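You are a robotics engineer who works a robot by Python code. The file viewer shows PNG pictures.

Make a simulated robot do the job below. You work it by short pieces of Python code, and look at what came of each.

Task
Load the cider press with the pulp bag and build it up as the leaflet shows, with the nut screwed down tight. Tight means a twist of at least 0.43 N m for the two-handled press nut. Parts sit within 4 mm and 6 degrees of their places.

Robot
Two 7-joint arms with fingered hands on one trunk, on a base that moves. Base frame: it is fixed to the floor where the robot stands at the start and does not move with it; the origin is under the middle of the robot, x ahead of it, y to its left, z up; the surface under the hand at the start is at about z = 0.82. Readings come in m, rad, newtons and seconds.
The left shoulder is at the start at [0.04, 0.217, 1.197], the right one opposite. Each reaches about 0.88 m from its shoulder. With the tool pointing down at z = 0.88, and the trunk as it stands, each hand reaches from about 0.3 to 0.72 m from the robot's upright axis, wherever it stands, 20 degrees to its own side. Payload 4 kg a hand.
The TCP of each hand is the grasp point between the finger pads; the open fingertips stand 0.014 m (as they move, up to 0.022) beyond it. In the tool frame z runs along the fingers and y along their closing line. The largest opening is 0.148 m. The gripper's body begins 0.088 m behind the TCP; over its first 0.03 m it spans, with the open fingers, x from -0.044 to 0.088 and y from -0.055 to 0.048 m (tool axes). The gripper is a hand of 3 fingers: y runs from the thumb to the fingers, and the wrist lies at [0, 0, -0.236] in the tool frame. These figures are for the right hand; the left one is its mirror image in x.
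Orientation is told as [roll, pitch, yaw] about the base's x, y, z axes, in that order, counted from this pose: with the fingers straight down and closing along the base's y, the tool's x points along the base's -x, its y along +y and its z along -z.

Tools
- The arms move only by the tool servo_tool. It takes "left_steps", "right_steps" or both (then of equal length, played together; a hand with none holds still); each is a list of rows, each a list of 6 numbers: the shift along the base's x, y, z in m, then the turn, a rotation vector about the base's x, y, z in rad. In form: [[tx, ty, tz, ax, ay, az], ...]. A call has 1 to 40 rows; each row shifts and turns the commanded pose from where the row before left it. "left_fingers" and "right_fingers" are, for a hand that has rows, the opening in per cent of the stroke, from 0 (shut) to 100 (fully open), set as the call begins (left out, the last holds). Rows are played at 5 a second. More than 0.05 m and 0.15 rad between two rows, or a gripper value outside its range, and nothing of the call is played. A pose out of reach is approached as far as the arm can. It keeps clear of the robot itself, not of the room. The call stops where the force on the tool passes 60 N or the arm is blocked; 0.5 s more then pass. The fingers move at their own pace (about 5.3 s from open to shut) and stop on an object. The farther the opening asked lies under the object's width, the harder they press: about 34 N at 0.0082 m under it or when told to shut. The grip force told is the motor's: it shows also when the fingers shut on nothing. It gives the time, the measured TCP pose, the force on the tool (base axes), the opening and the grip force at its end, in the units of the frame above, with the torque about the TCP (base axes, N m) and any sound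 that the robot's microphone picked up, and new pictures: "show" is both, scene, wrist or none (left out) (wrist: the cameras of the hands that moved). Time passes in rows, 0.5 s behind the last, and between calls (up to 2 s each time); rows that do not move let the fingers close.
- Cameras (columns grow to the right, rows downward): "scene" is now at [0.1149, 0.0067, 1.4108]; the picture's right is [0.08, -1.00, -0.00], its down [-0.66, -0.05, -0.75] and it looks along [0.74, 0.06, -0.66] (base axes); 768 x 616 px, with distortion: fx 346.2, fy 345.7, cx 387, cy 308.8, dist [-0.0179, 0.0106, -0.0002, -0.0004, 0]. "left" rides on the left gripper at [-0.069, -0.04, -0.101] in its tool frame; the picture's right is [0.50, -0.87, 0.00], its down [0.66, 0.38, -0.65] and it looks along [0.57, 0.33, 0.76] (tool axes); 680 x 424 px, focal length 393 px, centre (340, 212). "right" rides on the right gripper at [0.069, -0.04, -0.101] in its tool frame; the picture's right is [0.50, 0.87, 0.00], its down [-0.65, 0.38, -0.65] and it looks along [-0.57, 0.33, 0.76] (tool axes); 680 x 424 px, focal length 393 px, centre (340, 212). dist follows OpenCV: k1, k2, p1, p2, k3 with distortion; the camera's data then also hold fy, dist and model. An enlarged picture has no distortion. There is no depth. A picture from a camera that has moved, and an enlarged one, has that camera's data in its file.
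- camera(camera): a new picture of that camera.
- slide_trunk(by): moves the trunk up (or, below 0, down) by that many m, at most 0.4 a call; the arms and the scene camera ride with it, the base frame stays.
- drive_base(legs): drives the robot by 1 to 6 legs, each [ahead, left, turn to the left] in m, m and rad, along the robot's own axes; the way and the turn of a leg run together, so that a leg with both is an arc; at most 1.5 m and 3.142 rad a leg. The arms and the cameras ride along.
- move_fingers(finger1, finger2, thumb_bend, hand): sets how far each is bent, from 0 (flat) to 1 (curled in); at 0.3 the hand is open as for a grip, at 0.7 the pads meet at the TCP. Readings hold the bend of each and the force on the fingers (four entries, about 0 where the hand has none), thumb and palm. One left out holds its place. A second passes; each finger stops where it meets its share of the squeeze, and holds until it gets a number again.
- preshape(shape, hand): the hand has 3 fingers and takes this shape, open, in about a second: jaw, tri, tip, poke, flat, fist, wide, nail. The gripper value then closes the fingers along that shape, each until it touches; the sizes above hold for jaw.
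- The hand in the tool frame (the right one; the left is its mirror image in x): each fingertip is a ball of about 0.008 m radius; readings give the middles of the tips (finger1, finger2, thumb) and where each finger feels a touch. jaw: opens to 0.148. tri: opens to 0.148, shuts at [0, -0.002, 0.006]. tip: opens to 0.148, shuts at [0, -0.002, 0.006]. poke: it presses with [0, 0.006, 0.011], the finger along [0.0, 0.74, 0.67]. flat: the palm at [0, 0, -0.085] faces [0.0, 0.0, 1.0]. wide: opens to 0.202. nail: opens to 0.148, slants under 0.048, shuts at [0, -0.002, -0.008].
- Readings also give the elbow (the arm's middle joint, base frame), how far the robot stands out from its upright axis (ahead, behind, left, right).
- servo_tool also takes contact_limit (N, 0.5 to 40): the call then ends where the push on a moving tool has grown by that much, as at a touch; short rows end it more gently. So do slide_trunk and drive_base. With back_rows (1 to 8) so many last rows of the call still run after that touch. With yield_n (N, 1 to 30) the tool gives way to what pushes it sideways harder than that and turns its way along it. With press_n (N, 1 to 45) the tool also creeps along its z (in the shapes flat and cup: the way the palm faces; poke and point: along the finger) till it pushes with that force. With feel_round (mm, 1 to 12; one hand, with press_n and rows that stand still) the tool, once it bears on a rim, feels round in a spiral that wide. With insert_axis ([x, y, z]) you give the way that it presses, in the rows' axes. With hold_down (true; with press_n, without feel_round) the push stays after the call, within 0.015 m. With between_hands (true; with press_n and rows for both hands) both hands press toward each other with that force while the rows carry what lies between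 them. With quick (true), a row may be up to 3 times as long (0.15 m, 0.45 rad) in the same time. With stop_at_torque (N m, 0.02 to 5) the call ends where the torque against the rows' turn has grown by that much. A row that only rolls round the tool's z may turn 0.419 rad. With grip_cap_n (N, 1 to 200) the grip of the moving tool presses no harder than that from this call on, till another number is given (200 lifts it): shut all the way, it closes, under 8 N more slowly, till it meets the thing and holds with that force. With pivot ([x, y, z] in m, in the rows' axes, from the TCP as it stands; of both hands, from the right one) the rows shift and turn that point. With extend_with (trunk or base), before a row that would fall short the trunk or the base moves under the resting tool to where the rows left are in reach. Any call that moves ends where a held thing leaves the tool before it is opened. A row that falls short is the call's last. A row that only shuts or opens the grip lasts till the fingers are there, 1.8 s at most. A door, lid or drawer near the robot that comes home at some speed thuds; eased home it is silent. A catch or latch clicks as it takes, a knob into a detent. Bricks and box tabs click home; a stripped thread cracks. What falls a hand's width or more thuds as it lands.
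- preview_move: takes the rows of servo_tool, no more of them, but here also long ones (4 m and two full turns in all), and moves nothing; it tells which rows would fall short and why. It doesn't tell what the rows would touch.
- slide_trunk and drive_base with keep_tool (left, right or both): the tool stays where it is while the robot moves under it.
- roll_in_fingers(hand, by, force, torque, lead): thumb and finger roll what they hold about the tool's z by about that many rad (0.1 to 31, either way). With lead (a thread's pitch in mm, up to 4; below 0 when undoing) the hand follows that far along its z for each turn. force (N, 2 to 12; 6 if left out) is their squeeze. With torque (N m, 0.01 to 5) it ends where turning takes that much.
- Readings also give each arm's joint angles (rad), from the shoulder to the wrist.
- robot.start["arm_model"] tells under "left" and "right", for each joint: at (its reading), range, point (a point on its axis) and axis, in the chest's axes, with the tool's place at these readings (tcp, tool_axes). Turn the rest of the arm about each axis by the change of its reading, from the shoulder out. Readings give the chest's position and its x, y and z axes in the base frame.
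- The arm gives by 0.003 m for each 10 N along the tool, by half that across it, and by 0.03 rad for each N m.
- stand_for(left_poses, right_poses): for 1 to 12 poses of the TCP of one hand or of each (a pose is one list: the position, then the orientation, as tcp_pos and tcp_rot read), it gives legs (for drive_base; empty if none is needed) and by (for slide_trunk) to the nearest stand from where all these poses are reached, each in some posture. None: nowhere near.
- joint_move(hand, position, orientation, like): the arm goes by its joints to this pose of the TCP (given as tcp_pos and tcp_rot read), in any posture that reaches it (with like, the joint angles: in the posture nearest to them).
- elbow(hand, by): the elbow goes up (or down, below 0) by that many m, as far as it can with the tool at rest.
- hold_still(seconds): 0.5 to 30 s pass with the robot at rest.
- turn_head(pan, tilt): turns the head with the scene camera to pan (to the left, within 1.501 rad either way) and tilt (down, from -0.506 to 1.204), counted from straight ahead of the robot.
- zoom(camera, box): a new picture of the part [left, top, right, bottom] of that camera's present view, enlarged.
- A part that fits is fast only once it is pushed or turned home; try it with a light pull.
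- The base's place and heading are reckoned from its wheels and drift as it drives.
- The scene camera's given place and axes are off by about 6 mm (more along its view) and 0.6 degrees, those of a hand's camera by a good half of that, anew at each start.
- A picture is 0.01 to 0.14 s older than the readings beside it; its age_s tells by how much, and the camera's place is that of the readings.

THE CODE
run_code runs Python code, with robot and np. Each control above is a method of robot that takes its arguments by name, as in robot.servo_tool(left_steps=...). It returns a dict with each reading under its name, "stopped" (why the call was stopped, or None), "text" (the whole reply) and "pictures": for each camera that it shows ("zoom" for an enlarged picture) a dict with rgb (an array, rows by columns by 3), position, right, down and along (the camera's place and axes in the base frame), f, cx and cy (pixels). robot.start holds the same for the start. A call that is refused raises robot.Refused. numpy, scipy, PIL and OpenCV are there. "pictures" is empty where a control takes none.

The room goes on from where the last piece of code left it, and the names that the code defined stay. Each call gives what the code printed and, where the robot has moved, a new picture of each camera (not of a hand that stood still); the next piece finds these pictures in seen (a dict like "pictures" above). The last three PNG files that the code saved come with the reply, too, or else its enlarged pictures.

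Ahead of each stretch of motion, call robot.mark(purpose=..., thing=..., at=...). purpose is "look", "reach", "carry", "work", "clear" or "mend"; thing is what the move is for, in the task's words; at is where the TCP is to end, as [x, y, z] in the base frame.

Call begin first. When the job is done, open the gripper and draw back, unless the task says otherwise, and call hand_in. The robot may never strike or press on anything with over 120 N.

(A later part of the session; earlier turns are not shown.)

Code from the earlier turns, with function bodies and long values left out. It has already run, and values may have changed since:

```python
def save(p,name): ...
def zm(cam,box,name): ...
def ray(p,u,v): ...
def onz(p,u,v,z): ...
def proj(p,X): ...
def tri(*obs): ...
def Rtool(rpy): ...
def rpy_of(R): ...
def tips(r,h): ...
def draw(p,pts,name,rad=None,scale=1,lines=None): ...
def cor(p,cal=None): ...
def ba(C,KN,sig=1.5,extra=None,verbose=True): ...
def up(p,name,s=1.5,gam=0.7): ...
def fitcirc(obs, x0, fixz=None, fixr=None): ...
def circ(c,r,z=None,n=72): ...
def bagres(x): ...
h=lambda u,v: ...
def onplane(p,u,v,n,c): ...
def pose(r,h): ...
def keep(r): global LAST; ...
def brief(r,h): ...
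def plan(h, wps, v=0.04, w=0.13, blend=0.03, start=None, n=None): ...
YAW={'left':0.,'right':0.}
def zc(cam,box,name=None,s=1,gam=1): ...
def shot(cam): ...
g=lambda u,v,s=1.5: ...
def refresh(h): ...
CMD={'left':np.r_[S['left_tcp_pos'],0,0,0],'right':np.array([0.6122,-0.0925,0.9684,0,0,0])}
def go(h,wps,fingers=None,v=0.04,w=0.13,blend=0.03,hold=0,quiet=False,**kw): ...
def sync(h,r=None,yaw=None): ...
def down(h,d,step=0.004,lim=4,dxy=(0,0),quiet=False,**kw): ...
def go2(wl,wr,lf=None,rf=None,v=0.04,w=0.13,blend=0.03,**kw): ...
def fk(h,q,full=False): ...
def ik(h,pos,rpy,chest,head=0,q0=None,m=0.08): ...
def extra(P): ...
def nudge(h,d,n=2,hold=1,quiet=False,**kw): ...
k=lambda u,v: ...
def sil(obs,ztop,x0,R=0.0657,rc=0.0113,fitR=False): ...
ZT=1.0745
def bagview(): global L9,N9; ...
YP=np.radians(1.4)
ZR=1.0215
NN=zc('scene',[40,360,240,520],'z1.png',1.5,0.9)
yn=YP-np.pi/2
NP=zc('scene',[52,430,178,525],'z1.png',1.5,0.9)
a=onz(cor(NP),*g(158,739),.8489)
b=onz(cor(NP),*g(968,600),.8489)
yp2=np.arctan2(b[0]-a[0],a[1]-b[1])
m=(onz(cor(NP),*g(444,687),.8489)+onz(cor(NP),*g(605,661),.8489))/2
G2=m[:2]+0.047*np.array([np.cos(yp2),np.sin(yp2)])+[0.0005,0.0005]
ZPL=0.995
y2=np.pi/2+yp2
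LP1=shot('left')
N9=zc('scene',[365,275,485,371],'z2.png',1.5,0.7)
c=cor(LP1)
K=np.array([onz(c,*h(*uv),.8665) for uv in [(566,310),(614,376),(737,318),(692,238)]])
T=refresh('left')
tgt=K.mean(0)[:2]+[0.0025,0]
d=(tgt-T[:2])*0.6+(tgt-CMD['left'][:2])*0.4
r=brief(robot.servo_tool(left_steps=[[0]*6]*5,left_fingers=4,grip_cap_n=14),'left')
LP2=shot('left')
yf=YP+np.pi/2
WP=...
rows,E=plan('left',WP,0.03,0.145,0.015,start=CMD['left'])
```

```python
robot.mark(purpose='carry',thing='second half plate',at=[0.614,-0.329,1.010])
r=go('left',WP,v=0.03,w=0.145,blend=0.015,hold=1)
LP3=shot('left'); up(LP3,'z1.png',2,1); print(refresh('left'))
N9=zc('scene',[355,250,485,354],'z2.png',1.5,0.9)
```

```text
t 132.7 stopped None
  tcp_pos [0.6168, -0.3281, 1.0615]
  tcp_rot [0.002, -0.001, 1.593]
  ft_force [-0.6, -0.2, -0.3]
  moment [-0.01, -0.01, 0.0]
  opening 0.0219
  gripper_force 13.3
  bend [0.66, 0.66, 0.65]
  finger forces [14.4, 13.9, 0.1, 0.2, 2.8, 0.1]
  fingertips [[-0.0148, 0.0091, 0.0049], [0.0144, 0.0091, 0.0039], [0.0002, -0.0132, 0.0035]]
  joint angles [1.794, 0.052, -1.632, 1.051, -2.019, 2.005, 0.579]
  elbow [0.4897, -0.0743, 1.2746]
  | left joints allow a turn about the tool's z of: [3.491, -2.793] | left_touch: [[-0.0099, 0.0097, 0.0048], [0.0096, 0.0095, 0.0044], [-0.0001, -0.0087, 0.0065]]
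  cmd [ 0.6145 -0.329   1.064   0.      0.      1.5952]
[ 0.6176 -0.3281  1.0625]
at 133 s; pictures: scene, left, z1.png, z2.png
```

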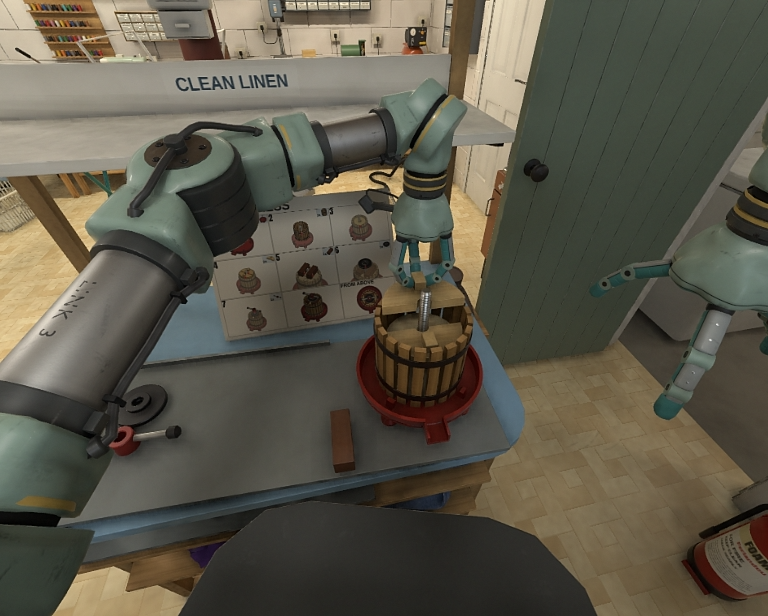

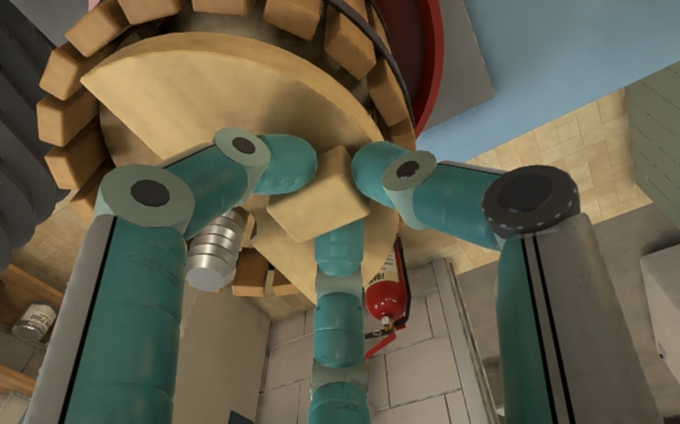

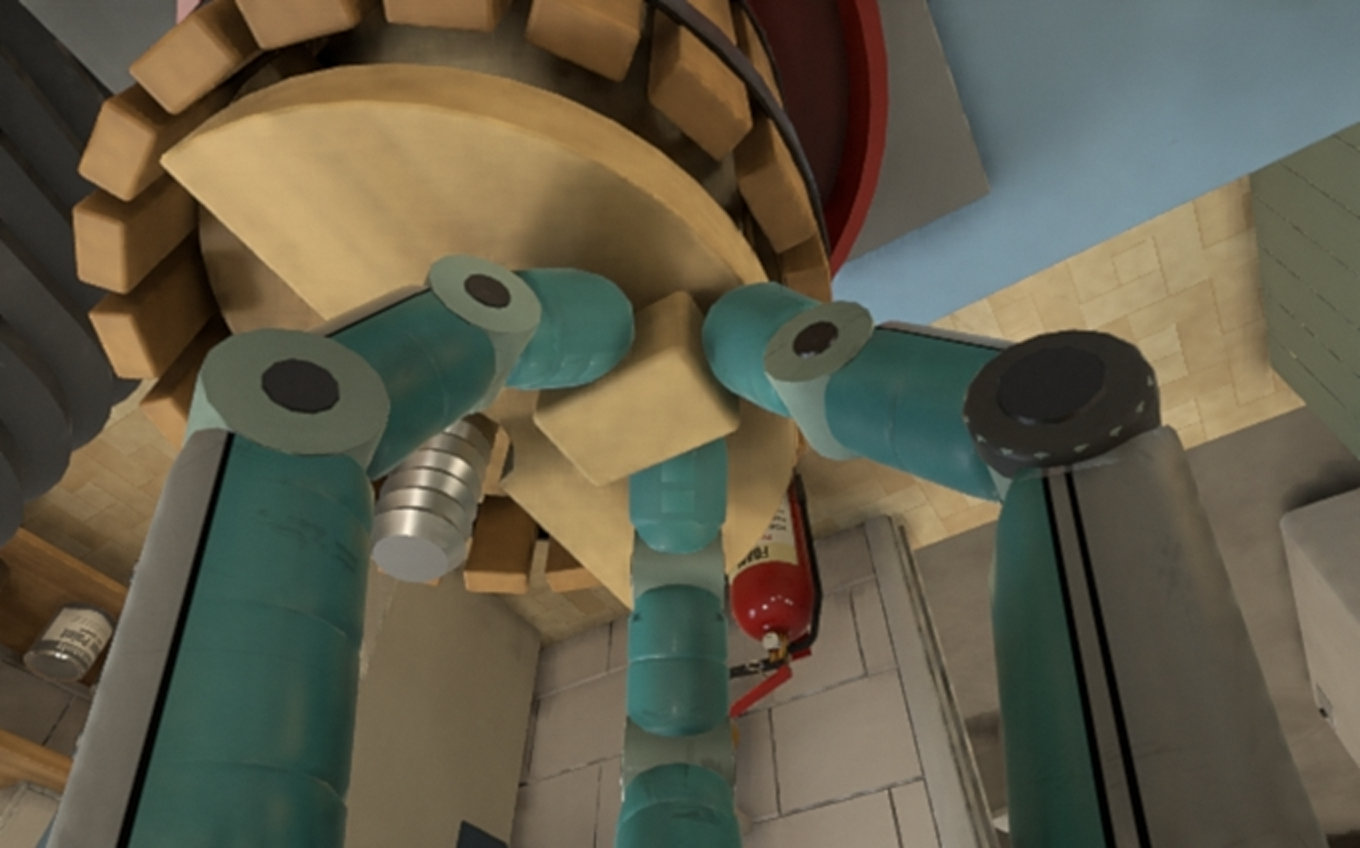

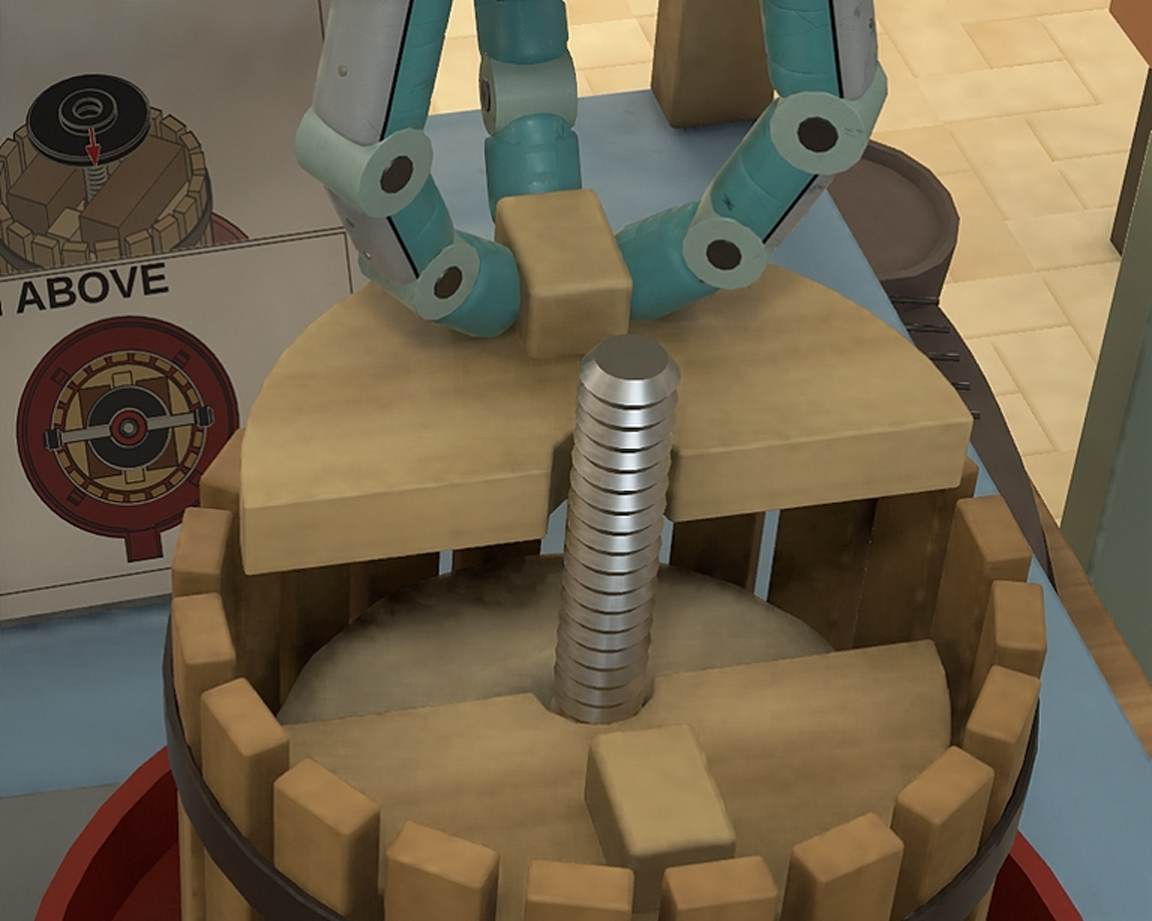

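```python
X,e=tri((cor(N9),*g(242,508)),(cor(LP3),*h(160,160))); print('corner',X,e)
for zt in (X[2],1.0475):
    a=onz(cor(N9),*g(242,508),zt); b=onz(cor(N9),*g(972,419),zt); print(a,b,(a+b)/2,np.linalg.norm(a-b),np.degrees(np.arctan2(b[0]-a[0],a[1]-b[1])))
print('spindle',tri((cor(N9),*g(631,357)),(cor(LP3),*h(411,558))),onz(cor(N9),*g(631,357),ZT),onz(cor(LP3),*h(411,558),ZT))
print('plate1',onz(cor(N9),*g(933,640),ZPL),onz(cor(N9),*g(287,726),ZPL),onz(cor(N9),*g(533,692),ZPL),onz(cor(N9),*g(654,677),ZPL))
print('basket L',fitcirc([(LP3,[h(*q) for q in [(104,250),(124,148),(178,64),(585,45),(700,107),(127,347)]])],[.56,-.33,ZR,.0765],fixr=.0765,fixz=ZR))
```

```text
corner [ 0.5643 -0.2612  1.0466] [0.0004 0.0004]
[ 0.5643 -0.2616  1.0466] [ 0.5695 -0.3992  1.0466] [ 0.5669 -0.3304  1.0466] 0.13766811914960156 2.195039705186868
[ 0.5632 -0.2615  1.0475] [ 0.5685 -0.3987  1.0475] [ 0.5659 -0.3301  1.0475] 0.13731542701330385 2.195039705186898
spindle (array([ 0.5632, -0.3305,  1.0743]), array([0.0004, 0.0004])) [ 0.5633 -0.3309  1.0745] [ 0.5636 -0.3298  1.0745]
plate1 [ 0.5634 -0.3973  0.995 ] [ 0.5582 -0.2688  0.995 ] [ 0.5605 -0.317   0.995 ] [ 0.5612 -0.3409  0.995 ]
basket L (array([ 0.5656, -0.3288,  1.0215,  0.0765]), np.float64(0.000631483771951293))
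at 133 s; pictures: none, as the robot has not moved
```

```python
AX=np.array([0.5632,-0.3303])
r=down('left',0.023,step=0.004,lim=3,dxy=(-0.0012,0.0))
print(refresh('left'))
if not r['stopped']:
    r=brief(robot.move_fingers(thumb_bend=0.44,hand='left'),'left')
    T=refresh('left'); print(T)
    if r['left_fingertips'][2][1]<-0.045 and r['left_finger forces'][0]>3:
        d=np.clip(np.array([0.6155,-0.3283])-T[:2],-0.0015,0.0015)*0.7
        r=down('left',0.034,step=0.004,lim=2.5,dxy=d)
LP4=shot('left'); up(LP4,'z1.png',2,0.8); print(refresh('left'))
N9=zc('scene',[365,275,485,371],'z2.png',1.5,0.7)
```

```text
t 134.3 stopped None
  tcp_pos [0.6135, -0.3302, 1.0434]
  tcp_rot [0.002, -0.001, 1.593]
  ft_force [0.0, -0.2, -1.1]
  moment [0.02, 0.0, 0.0]
  opening 0.0219
  gripper_force 13.9
  bend [0.66, 0.66, 0.65]
  finger forces [14.3, 13.7, 0.0, 0.0, 2.8, 0.1]
  fingertips [[-0.0148, 0.0091, 0.0049], [0.0144, 0.0091, 0.0039], [0.0002, -0.0132, 0.0035]]
  joint angles [1.758, 0.059, -1.63, 1.086, -2.033, 1.972, 0.621]
  elbow [0.4906, -0.072, 1.2617]
  | left joints allow a turn about the tool's z of: [3.665, -2.618] | left_touch: [[-0.0099, 0.0095, 0.0046], [0.0102, 0.0091, 0.0041], [0.0, -0.009, 0.0063]]
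[ 0.6136 -0.3294  1.0413]
t 135.5 stopped None
  tcp_pos [0.6134, -0.3302, 1.0435]
  tcp_rot [0.002, -0.001, 1.593]
  ft_force [0.0, 0.2, -1.5]
  moment [0.02, -0.02, 0.02]
  opening 0.0356
  gripper_force 6.7
  bend [0.65, 0.65, 0.54]
  finger forces [6.9, 6.9, 0.0, 0.0, 0.1, 0.0]
  fingertips [[-0.0162, 0.0083, 0.0052], [0.0154, 0.0089, 0.0051], [0.0004, -0.0403, 0.0073]]
  joint angles [1.758, 0.059, -1.63, 1.086, -2.032, 1.972, 0.621]
  elbow [0.4906, -0.072, 1.2617]
  | left_mean force: [0.16, -0.08, -0.92] | left_touch: [[-0.0104, 0.0078, 0.0051], [0.0099, 0.008, 0.0055], -]
[ 0.6135 -0.3294  1.0415]
[ 0.6135 -0.3294  1.0415]
at 135 s; pictures: scene, left, z1.png, z2.png
```

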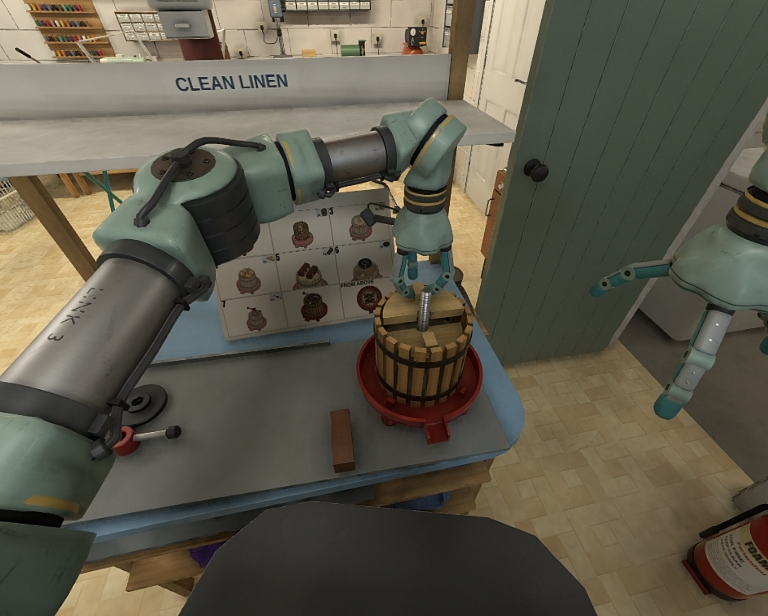

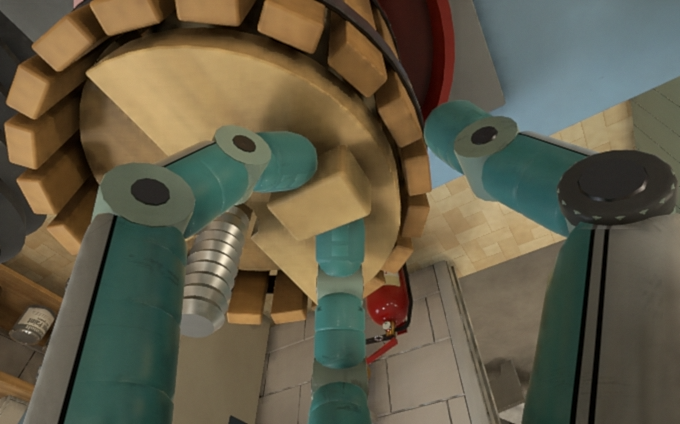

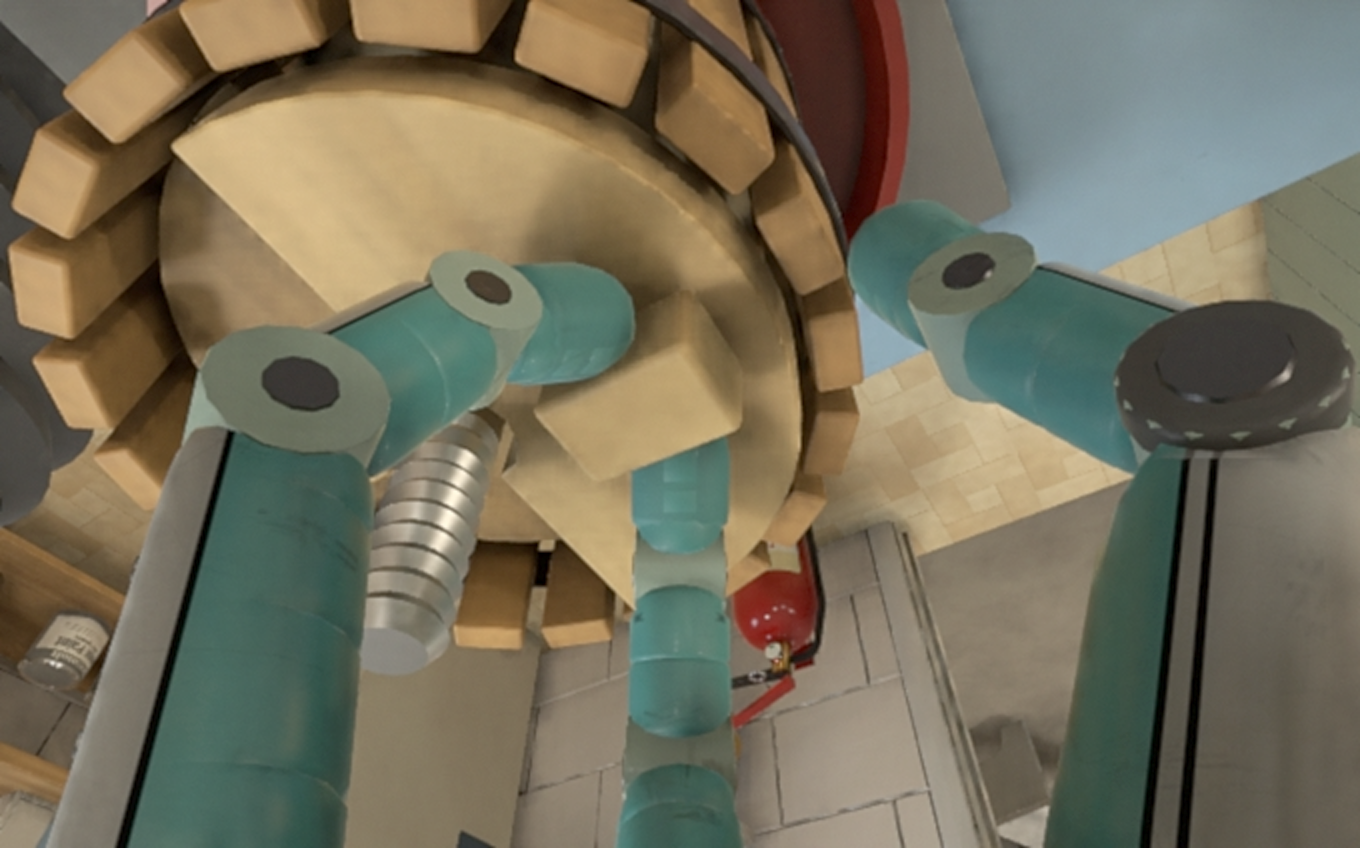

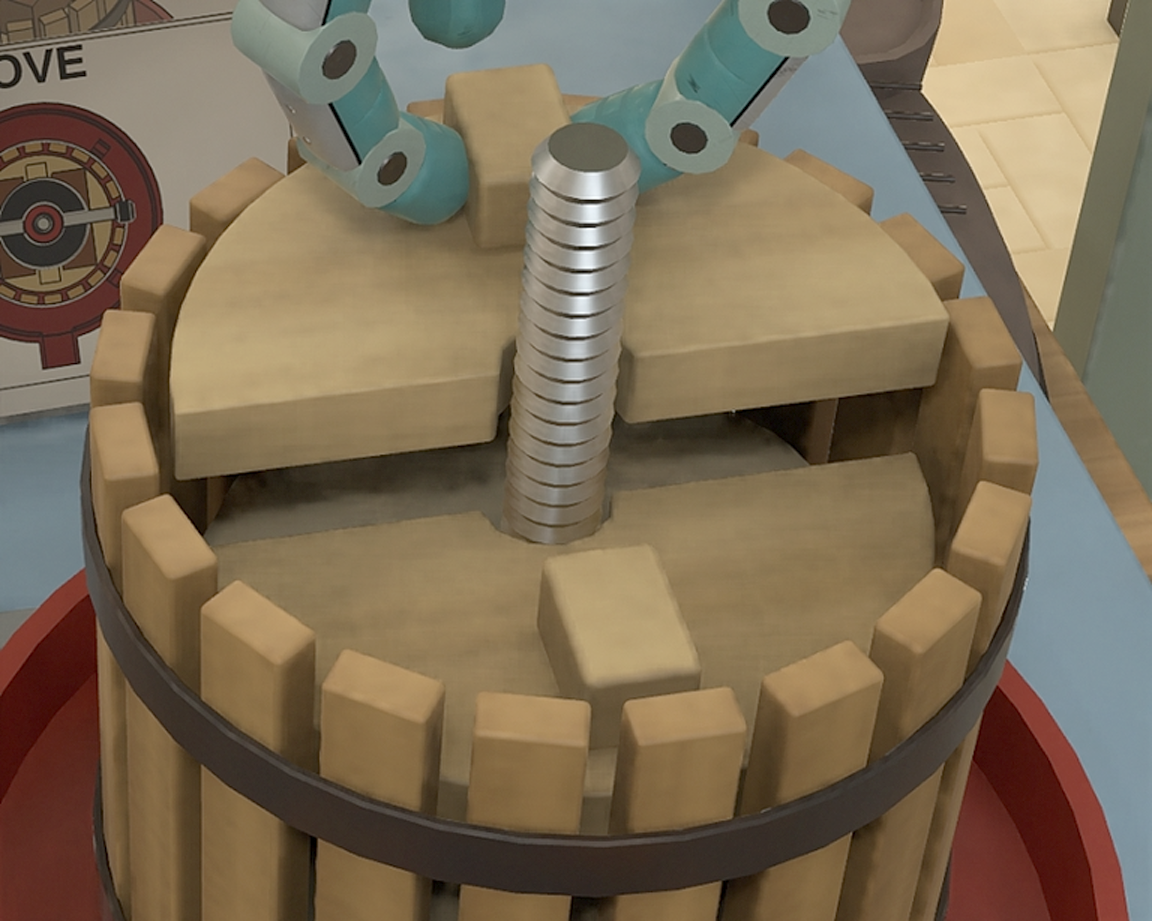

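```python
X,e=tri((cor(N9),*g(173,418)),(cor(LP4),*h(171,147))); print('corner',X,e,onz(cor(N9),*g(948,316),X[2]))
r=keep(robot.move_fingers(thumb_bend=0.43,hand='left')); print(r['left_fingertips'],r['left_finger forces'])
if r['left_fingertips'][2][1]<-0.045 and r['left_finger forces'][0]>3:
    r=down('left',0.035,step=0.004,lim=2.5,dxy=(0.0018,0.001))
LP4=shot('left'); up(LP4,'z1.png',2,0.8); print(refresh('left'))
N9=zc('scene',[365,275,485,371],'z2.png',1.5,0.7)
```

```text
corner [ 0.5619 -0.262   1.0237] [0.0003 0.0003] [ 0.5683 -0.4008  1.0237]
[[-0.0162, 0.0083, 0.0052], [0.0154, 0.0089, 0.0051], [-0.0002, -0.0574, 0.006]] [6.9, 6.9, 0.0, 0.1, 0.1, 0.0]
t 138.9 stopped stopped in row 9 (left hand): the force on the tool changed by as much as was asked; the commanded pose now lies on the row's line, as far along as the tool got
  tcp_pos [0.6156, -0.3285, 1.0087]
  tcp_rot [0.003, -0.001, 1.593]
  ft_force [0.3, -0.2, -0.4]
  moment [-0.01, 0.0, -0.01]
  opening 0.053
  gripper_force 6.8
  bend [0.65, 0.65, 0.44]
  finger forces [6.9, 6.8, 0.0, 0.0, 0.0, 0.0]
  fingertips [[-0.0162, 0.0083, 0.0052], [0.0159, 0.0079, 0.0049], [-0.0002, -0.0574, 0.006]]
  joint angles [1.698, 0.066, -1.639, 1.103, -2.051, 1.918, 0.658]
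  elbow [0.4969, -0.0704, 1.2432]
  | left joints allow a turn about the tool's z of: [3.665, -2.618] | stopped in row 9 (left hand): the force on the tool changed by as much as was asked; the commanded pose now lies on the row's line, as far along as the tool got | left_touch: [[-0.0097, 0.0078, 0.0053], [0.0103, 0.0082, 0.0043], -]
[ 0.6166 -0.3289  1.008 ]
at 139 s; pictures: scene, left, z1.png, z2.png
```

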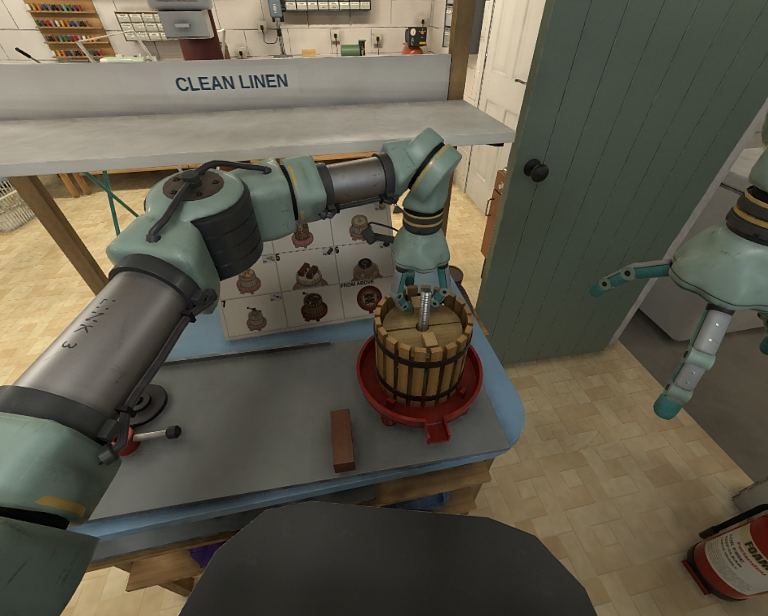

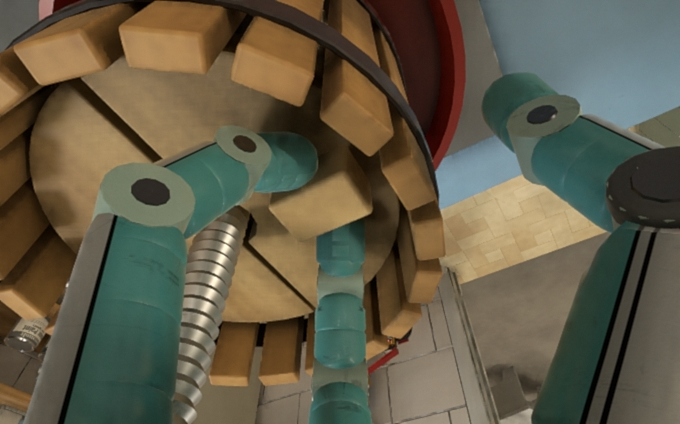

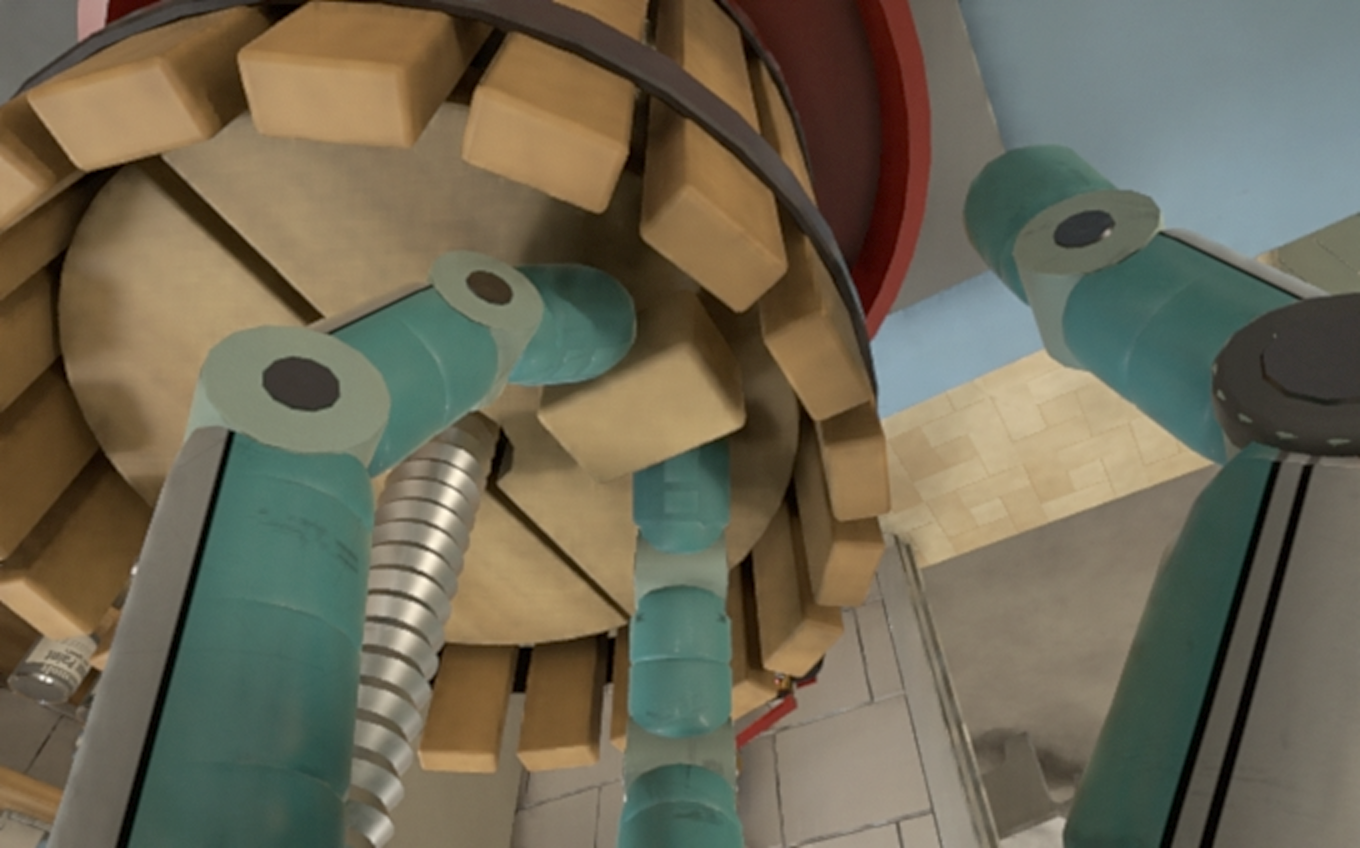

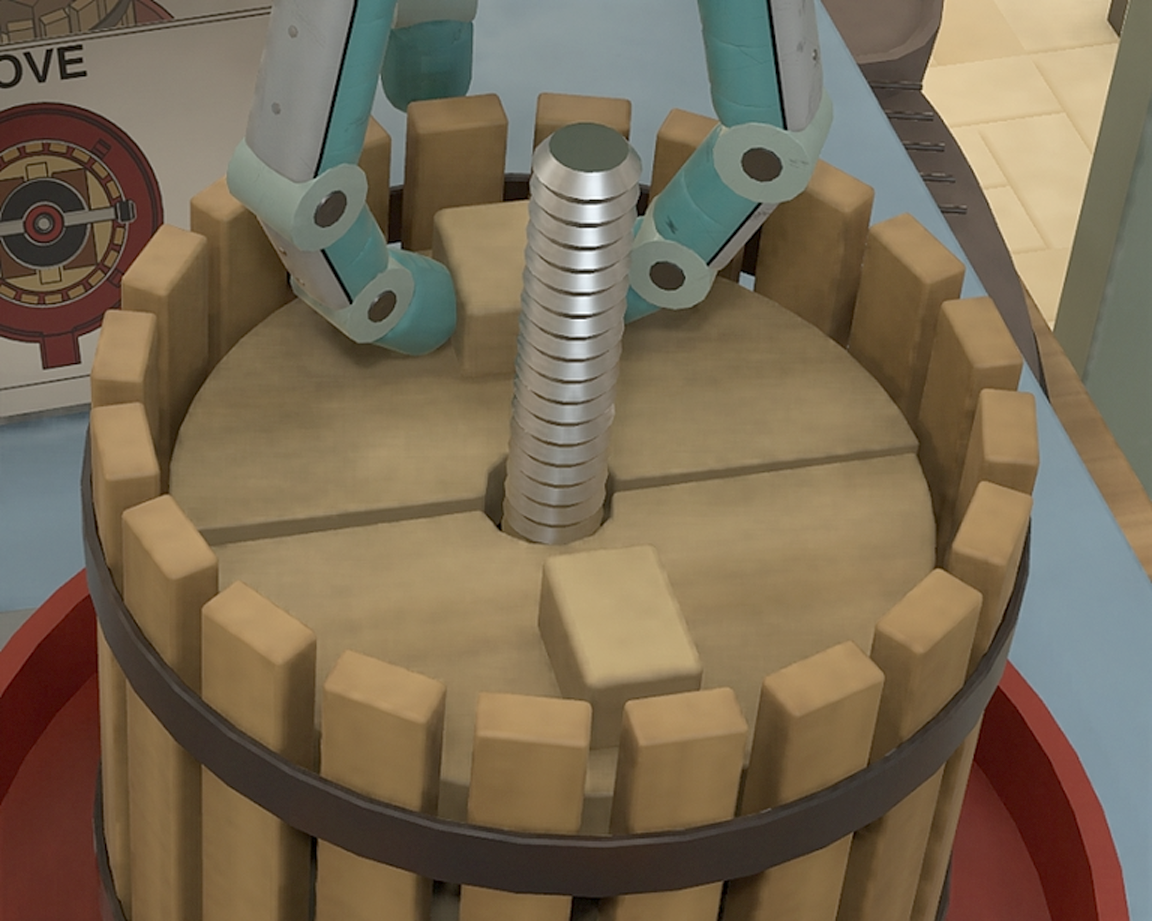

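```python
robot.mark(purpose='clear',thing='second half plate',at=[0.616,-0.329,1.05])
r=nudge('left',[-0.0005,0,0.001],n=1,hold=0,quiet=True)
r=keep(robot.move_fingers(finger1=0.605,finger2=0.605,hand='left')); print(r['left_fingertips'],r['left_finger forces'],r.get('left_touch'))
r=go('left',[[0.6152,-0.3285,1.05,yf]],v=0.02,blend=0.008,quiet=True)
r=keep(robot.preshape(shape='jaw',hand='right'))
NS=zc('scene',[305,400,395,480],'z1.png',1.5,0.8)
N9=zc('scene',[365,275,485,371],'z2.png',1.5,0.7)
bL=np.array([onz(cor(NN),*g(*uv),.8646) for uv in [(84,339),(191,341),(388,88)]]); print(bL)
sync('right'); sync('left')
```

```text
[[-0.0242, 0.0128, 0.0068], [0.0231, 0.0131, 0.005], [-0.0002, -0.0574, 0.006]] [0.1, 0.0, 0.1, 0.1, 0.1, 0.0] None
[[0.5533 0.3276 0.8646]
 [0.548  0.2945 0.8646]
 [0.6419 0.278  0.8646]]
at 143 s; pictures: scene, right, left, z1.png, z2.png
```

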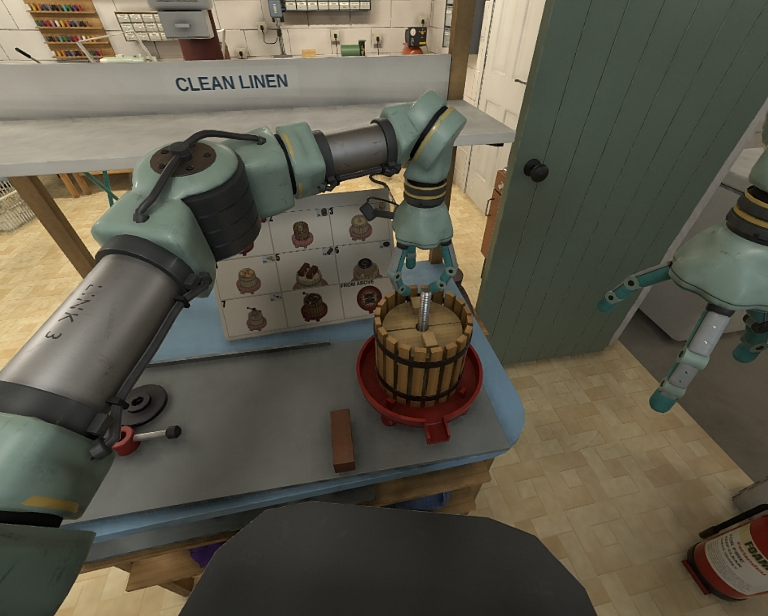

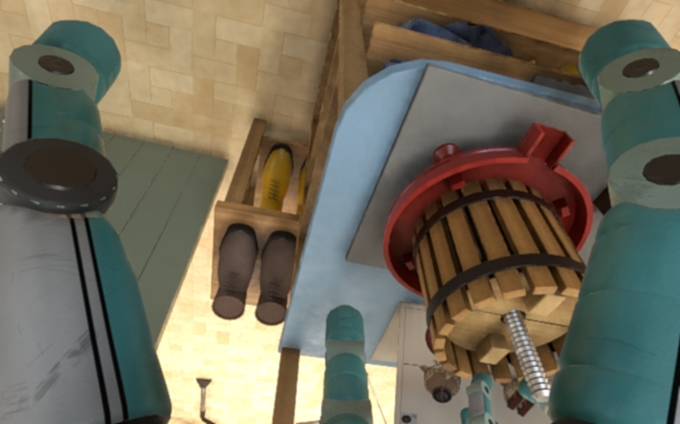

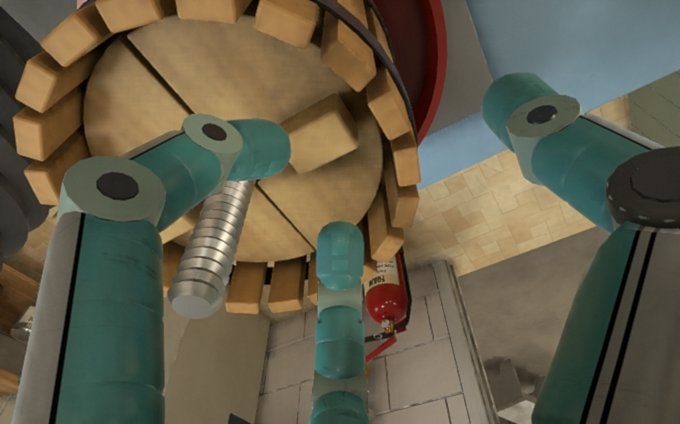

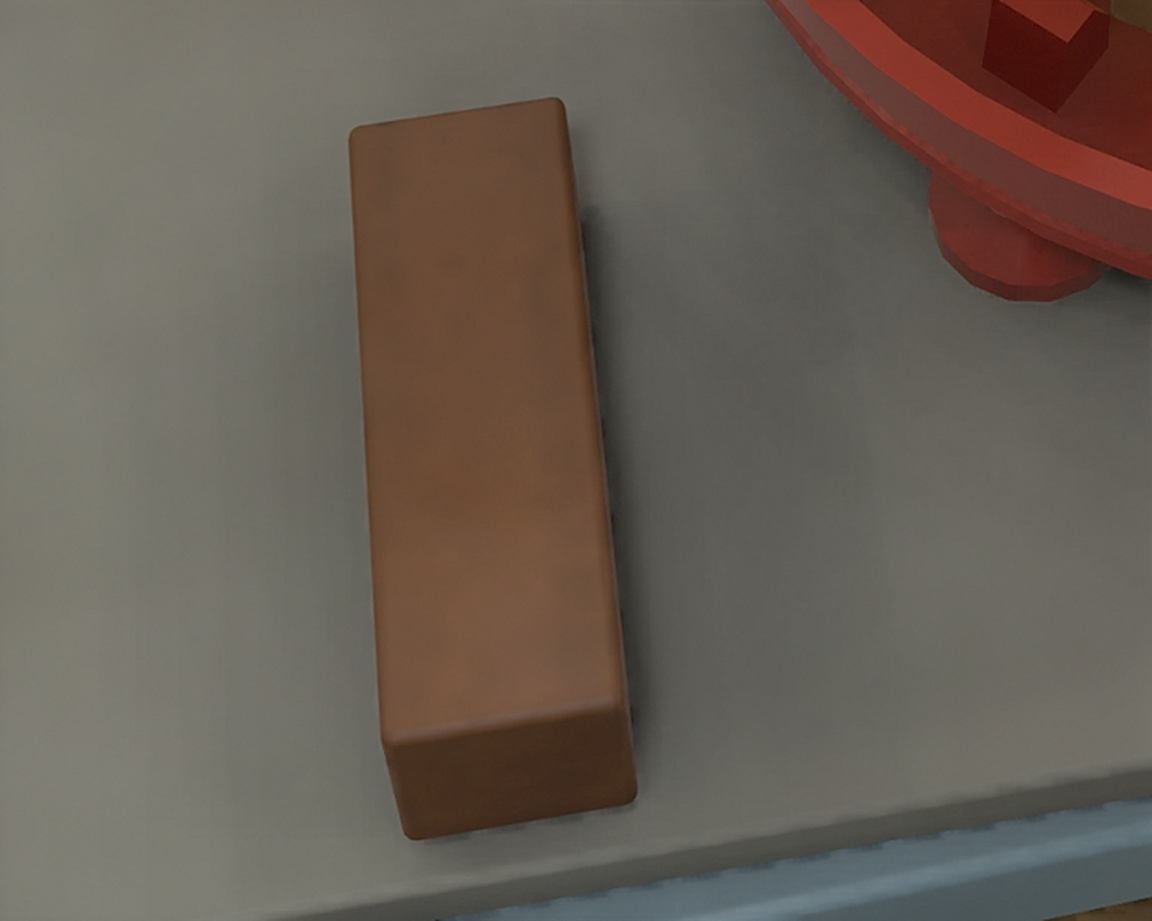

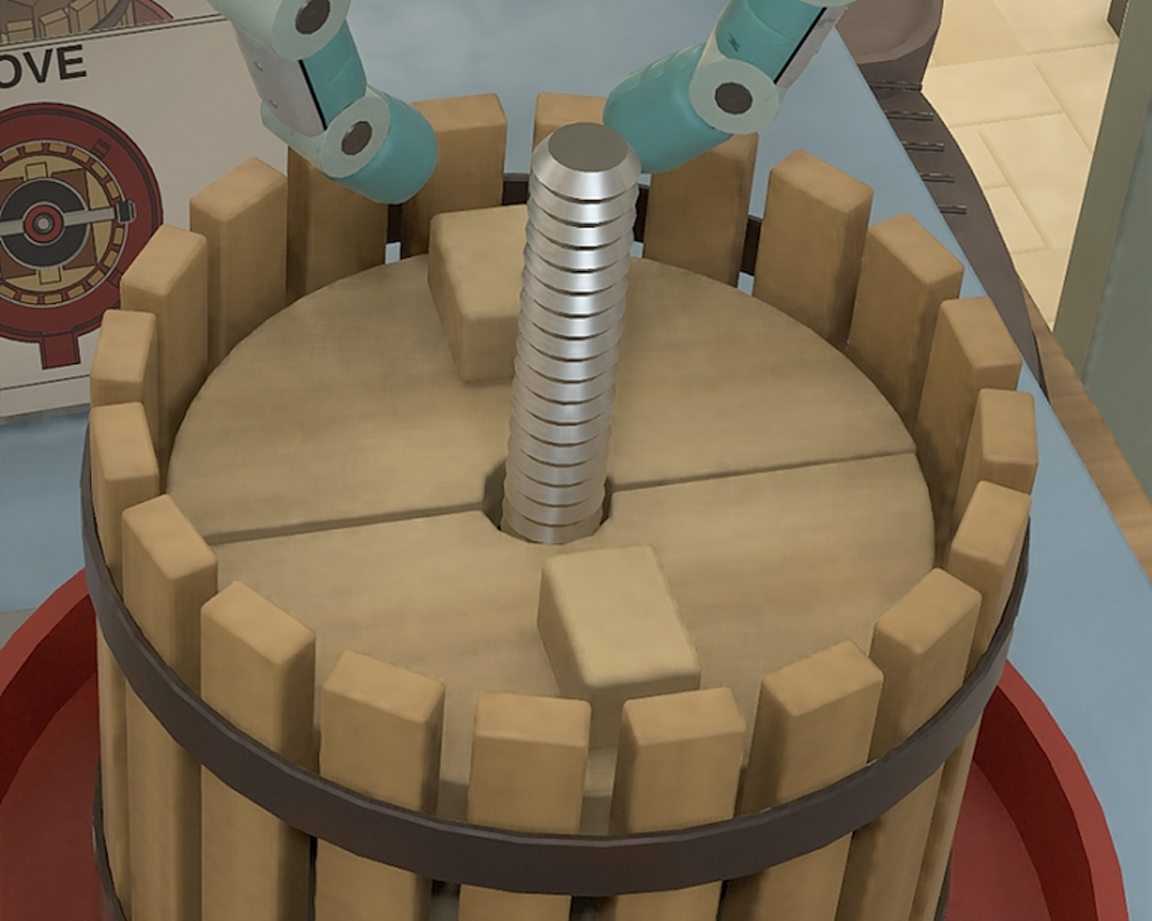

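```python
bR=np.array([onz(cor(NS),*g(*uv),.8646) for uv in [(348,127),(563,96),(622,702),(382,742)]]); cR=bR.mean(0); ax=(bR[0]+bR[1]-bR[2]-bR[3]); yR=np.arctan2(ax[1],ax[0]); print(bR,cR,np.degrees(yR))
GR=cR[:2]+0.0073*np.array([-np.sin(yR),np.cos(yR)]); GL=np.array([0.5963,0.2956]); yL=2.967
WL=[[0.617,-0.329,1.125,yf],[0.58,-0.17,1.12,2.0],[0.59,0.26,1.0,yL],[GL[0],GL[1],0.95,yL],[GL[0],GL[1],0.90,yL]]
WR=[[0.37,-0.35,1.11,-0.1],[0.43,-0.18,1.06,yR],[GR[0],GR[1],0.97,yR],[GR[0],GR[1],0.90,yR]]
YAW['left']=CMD['left'][5];YAW['right']=CMD['right'][5]
a,Ea=plan('left',WL,0.038,0.145,0.022,start=CMD['left']); b,Eb=plan('right',WR,0.035,0.145,0.022,start=CMD['right'])
b=[[0.]*6]*(len(a)-len(b))+b; print(len(a))
pv=robot.preview_move(left_steps=a,right_steps=b)['text']; print(pv)
if pv.startswith('every row is in reach'):
    robot.mark(purpose='reach',thing='blocks',at=[GR[0],GR[1],0.864])
    r=keep(robot.servo_tool(left_steps=a,right_steps=b,left_fingers=49,right_fingers=49)); CMD['left']=Ea[-1].copy(); CMD['right']=Eb[-1].copy()
    brief(r,'left');brief(r,'right')
    LB1=shot('left'); up(LB1,'z1.png',2,0.8); RB1=shot('right'); up(RB1,'z2.png',2,0.8); print(refresh('left'),refresh('right'))
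```

```text
[[ 0.5023 -0.1572  0.8646]
 [ 0.5031 -0.1908  0.8646]
 [ 0.4064 -0.1935  0.8646]
 [ 0.4055 -0.1602  0.8646]] [ 0.4543 -0.1754  0.8646] 1.7045410270523897
24
every row is in reach
left fingertips at the last pose, as now bent (base frame): [[0.57, 0.287, 0.895], [0.615, 0.279, 0.896], [0.605, 0.353, 0.895]]
right fingertips at the last pose, as now bent (base frame): [[0.381, -0.129, 0.896], [0.525, -0.125, 0.896], [0.457, -0.25, 0.895]]
t 148.6 stopped None
  tcp_pos [0.5951, 0.2943, 0.9016]
  tcp_rot [-0.005, 0.003, 2.969]
  ft_force [-0.2, 0.3, 0.4]
  moment [-0.01, -0.01, -0.01]
  opening 0.0724
  gripper_force 0.1
  bend [0.5, 0.51, 0.51]
  finger forces [0.1, 0.0, 0.0, 0.1, 0.0, 0.0]
  fingertips [[-0.0375, 0.0215, 0.0051], [0.038, 0.0214, 0.0058], [-0.0003, -0.0444, 0.0056]]
  joint angles [1.494, 1.379, -1.663, 1.433, -2.077, 1.672, 1.173]
  elbow [0.3183, 0.3371, 1.1868]
  | left joints allow a turn about the tool's z of: [4.189, -1.745] | right joints allow a turn about the tool's z of: [0.873, -5.585]
t 148.6 stopped None
  tcp_pos [0.4556, -0.1688, 0.9001]
  tcp_rot [-0.002, -0.002, 0.023]
  ft_force [-0.5, 0.3, 0.5]
  moment [-0.01, -0.01, 0.01]
  opening 0.0719
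  gripper_force 0.1
  bend [0.5, 0.5, 0.51]
  finger forces [0.0, 0.0, 0.0, 0.0, 0.1, 0.0]
  fingertips [[0.0379, 0.0221, 0.0055], [-0.0376, 0.022, 0.0061], [-0.0003, -0.0442, 0.006]]
  joint angles [1.428, -0.037, -1.602, 1.709, -2.334, 1.904, 2.461]
  elbow [0.4055, -0.4451, 1.1402]
  | left joints allow a turn about the tool's z of: [4.189, -1.745] | right joints allow a turn about the tool's z of: [0.873, -5.585]
[0.5953 0.2945 0.9017] [ 0.4576 -0.1676  0.9009]
at 149 s; pictures: scene, right, left, z1.png, z2.png
```

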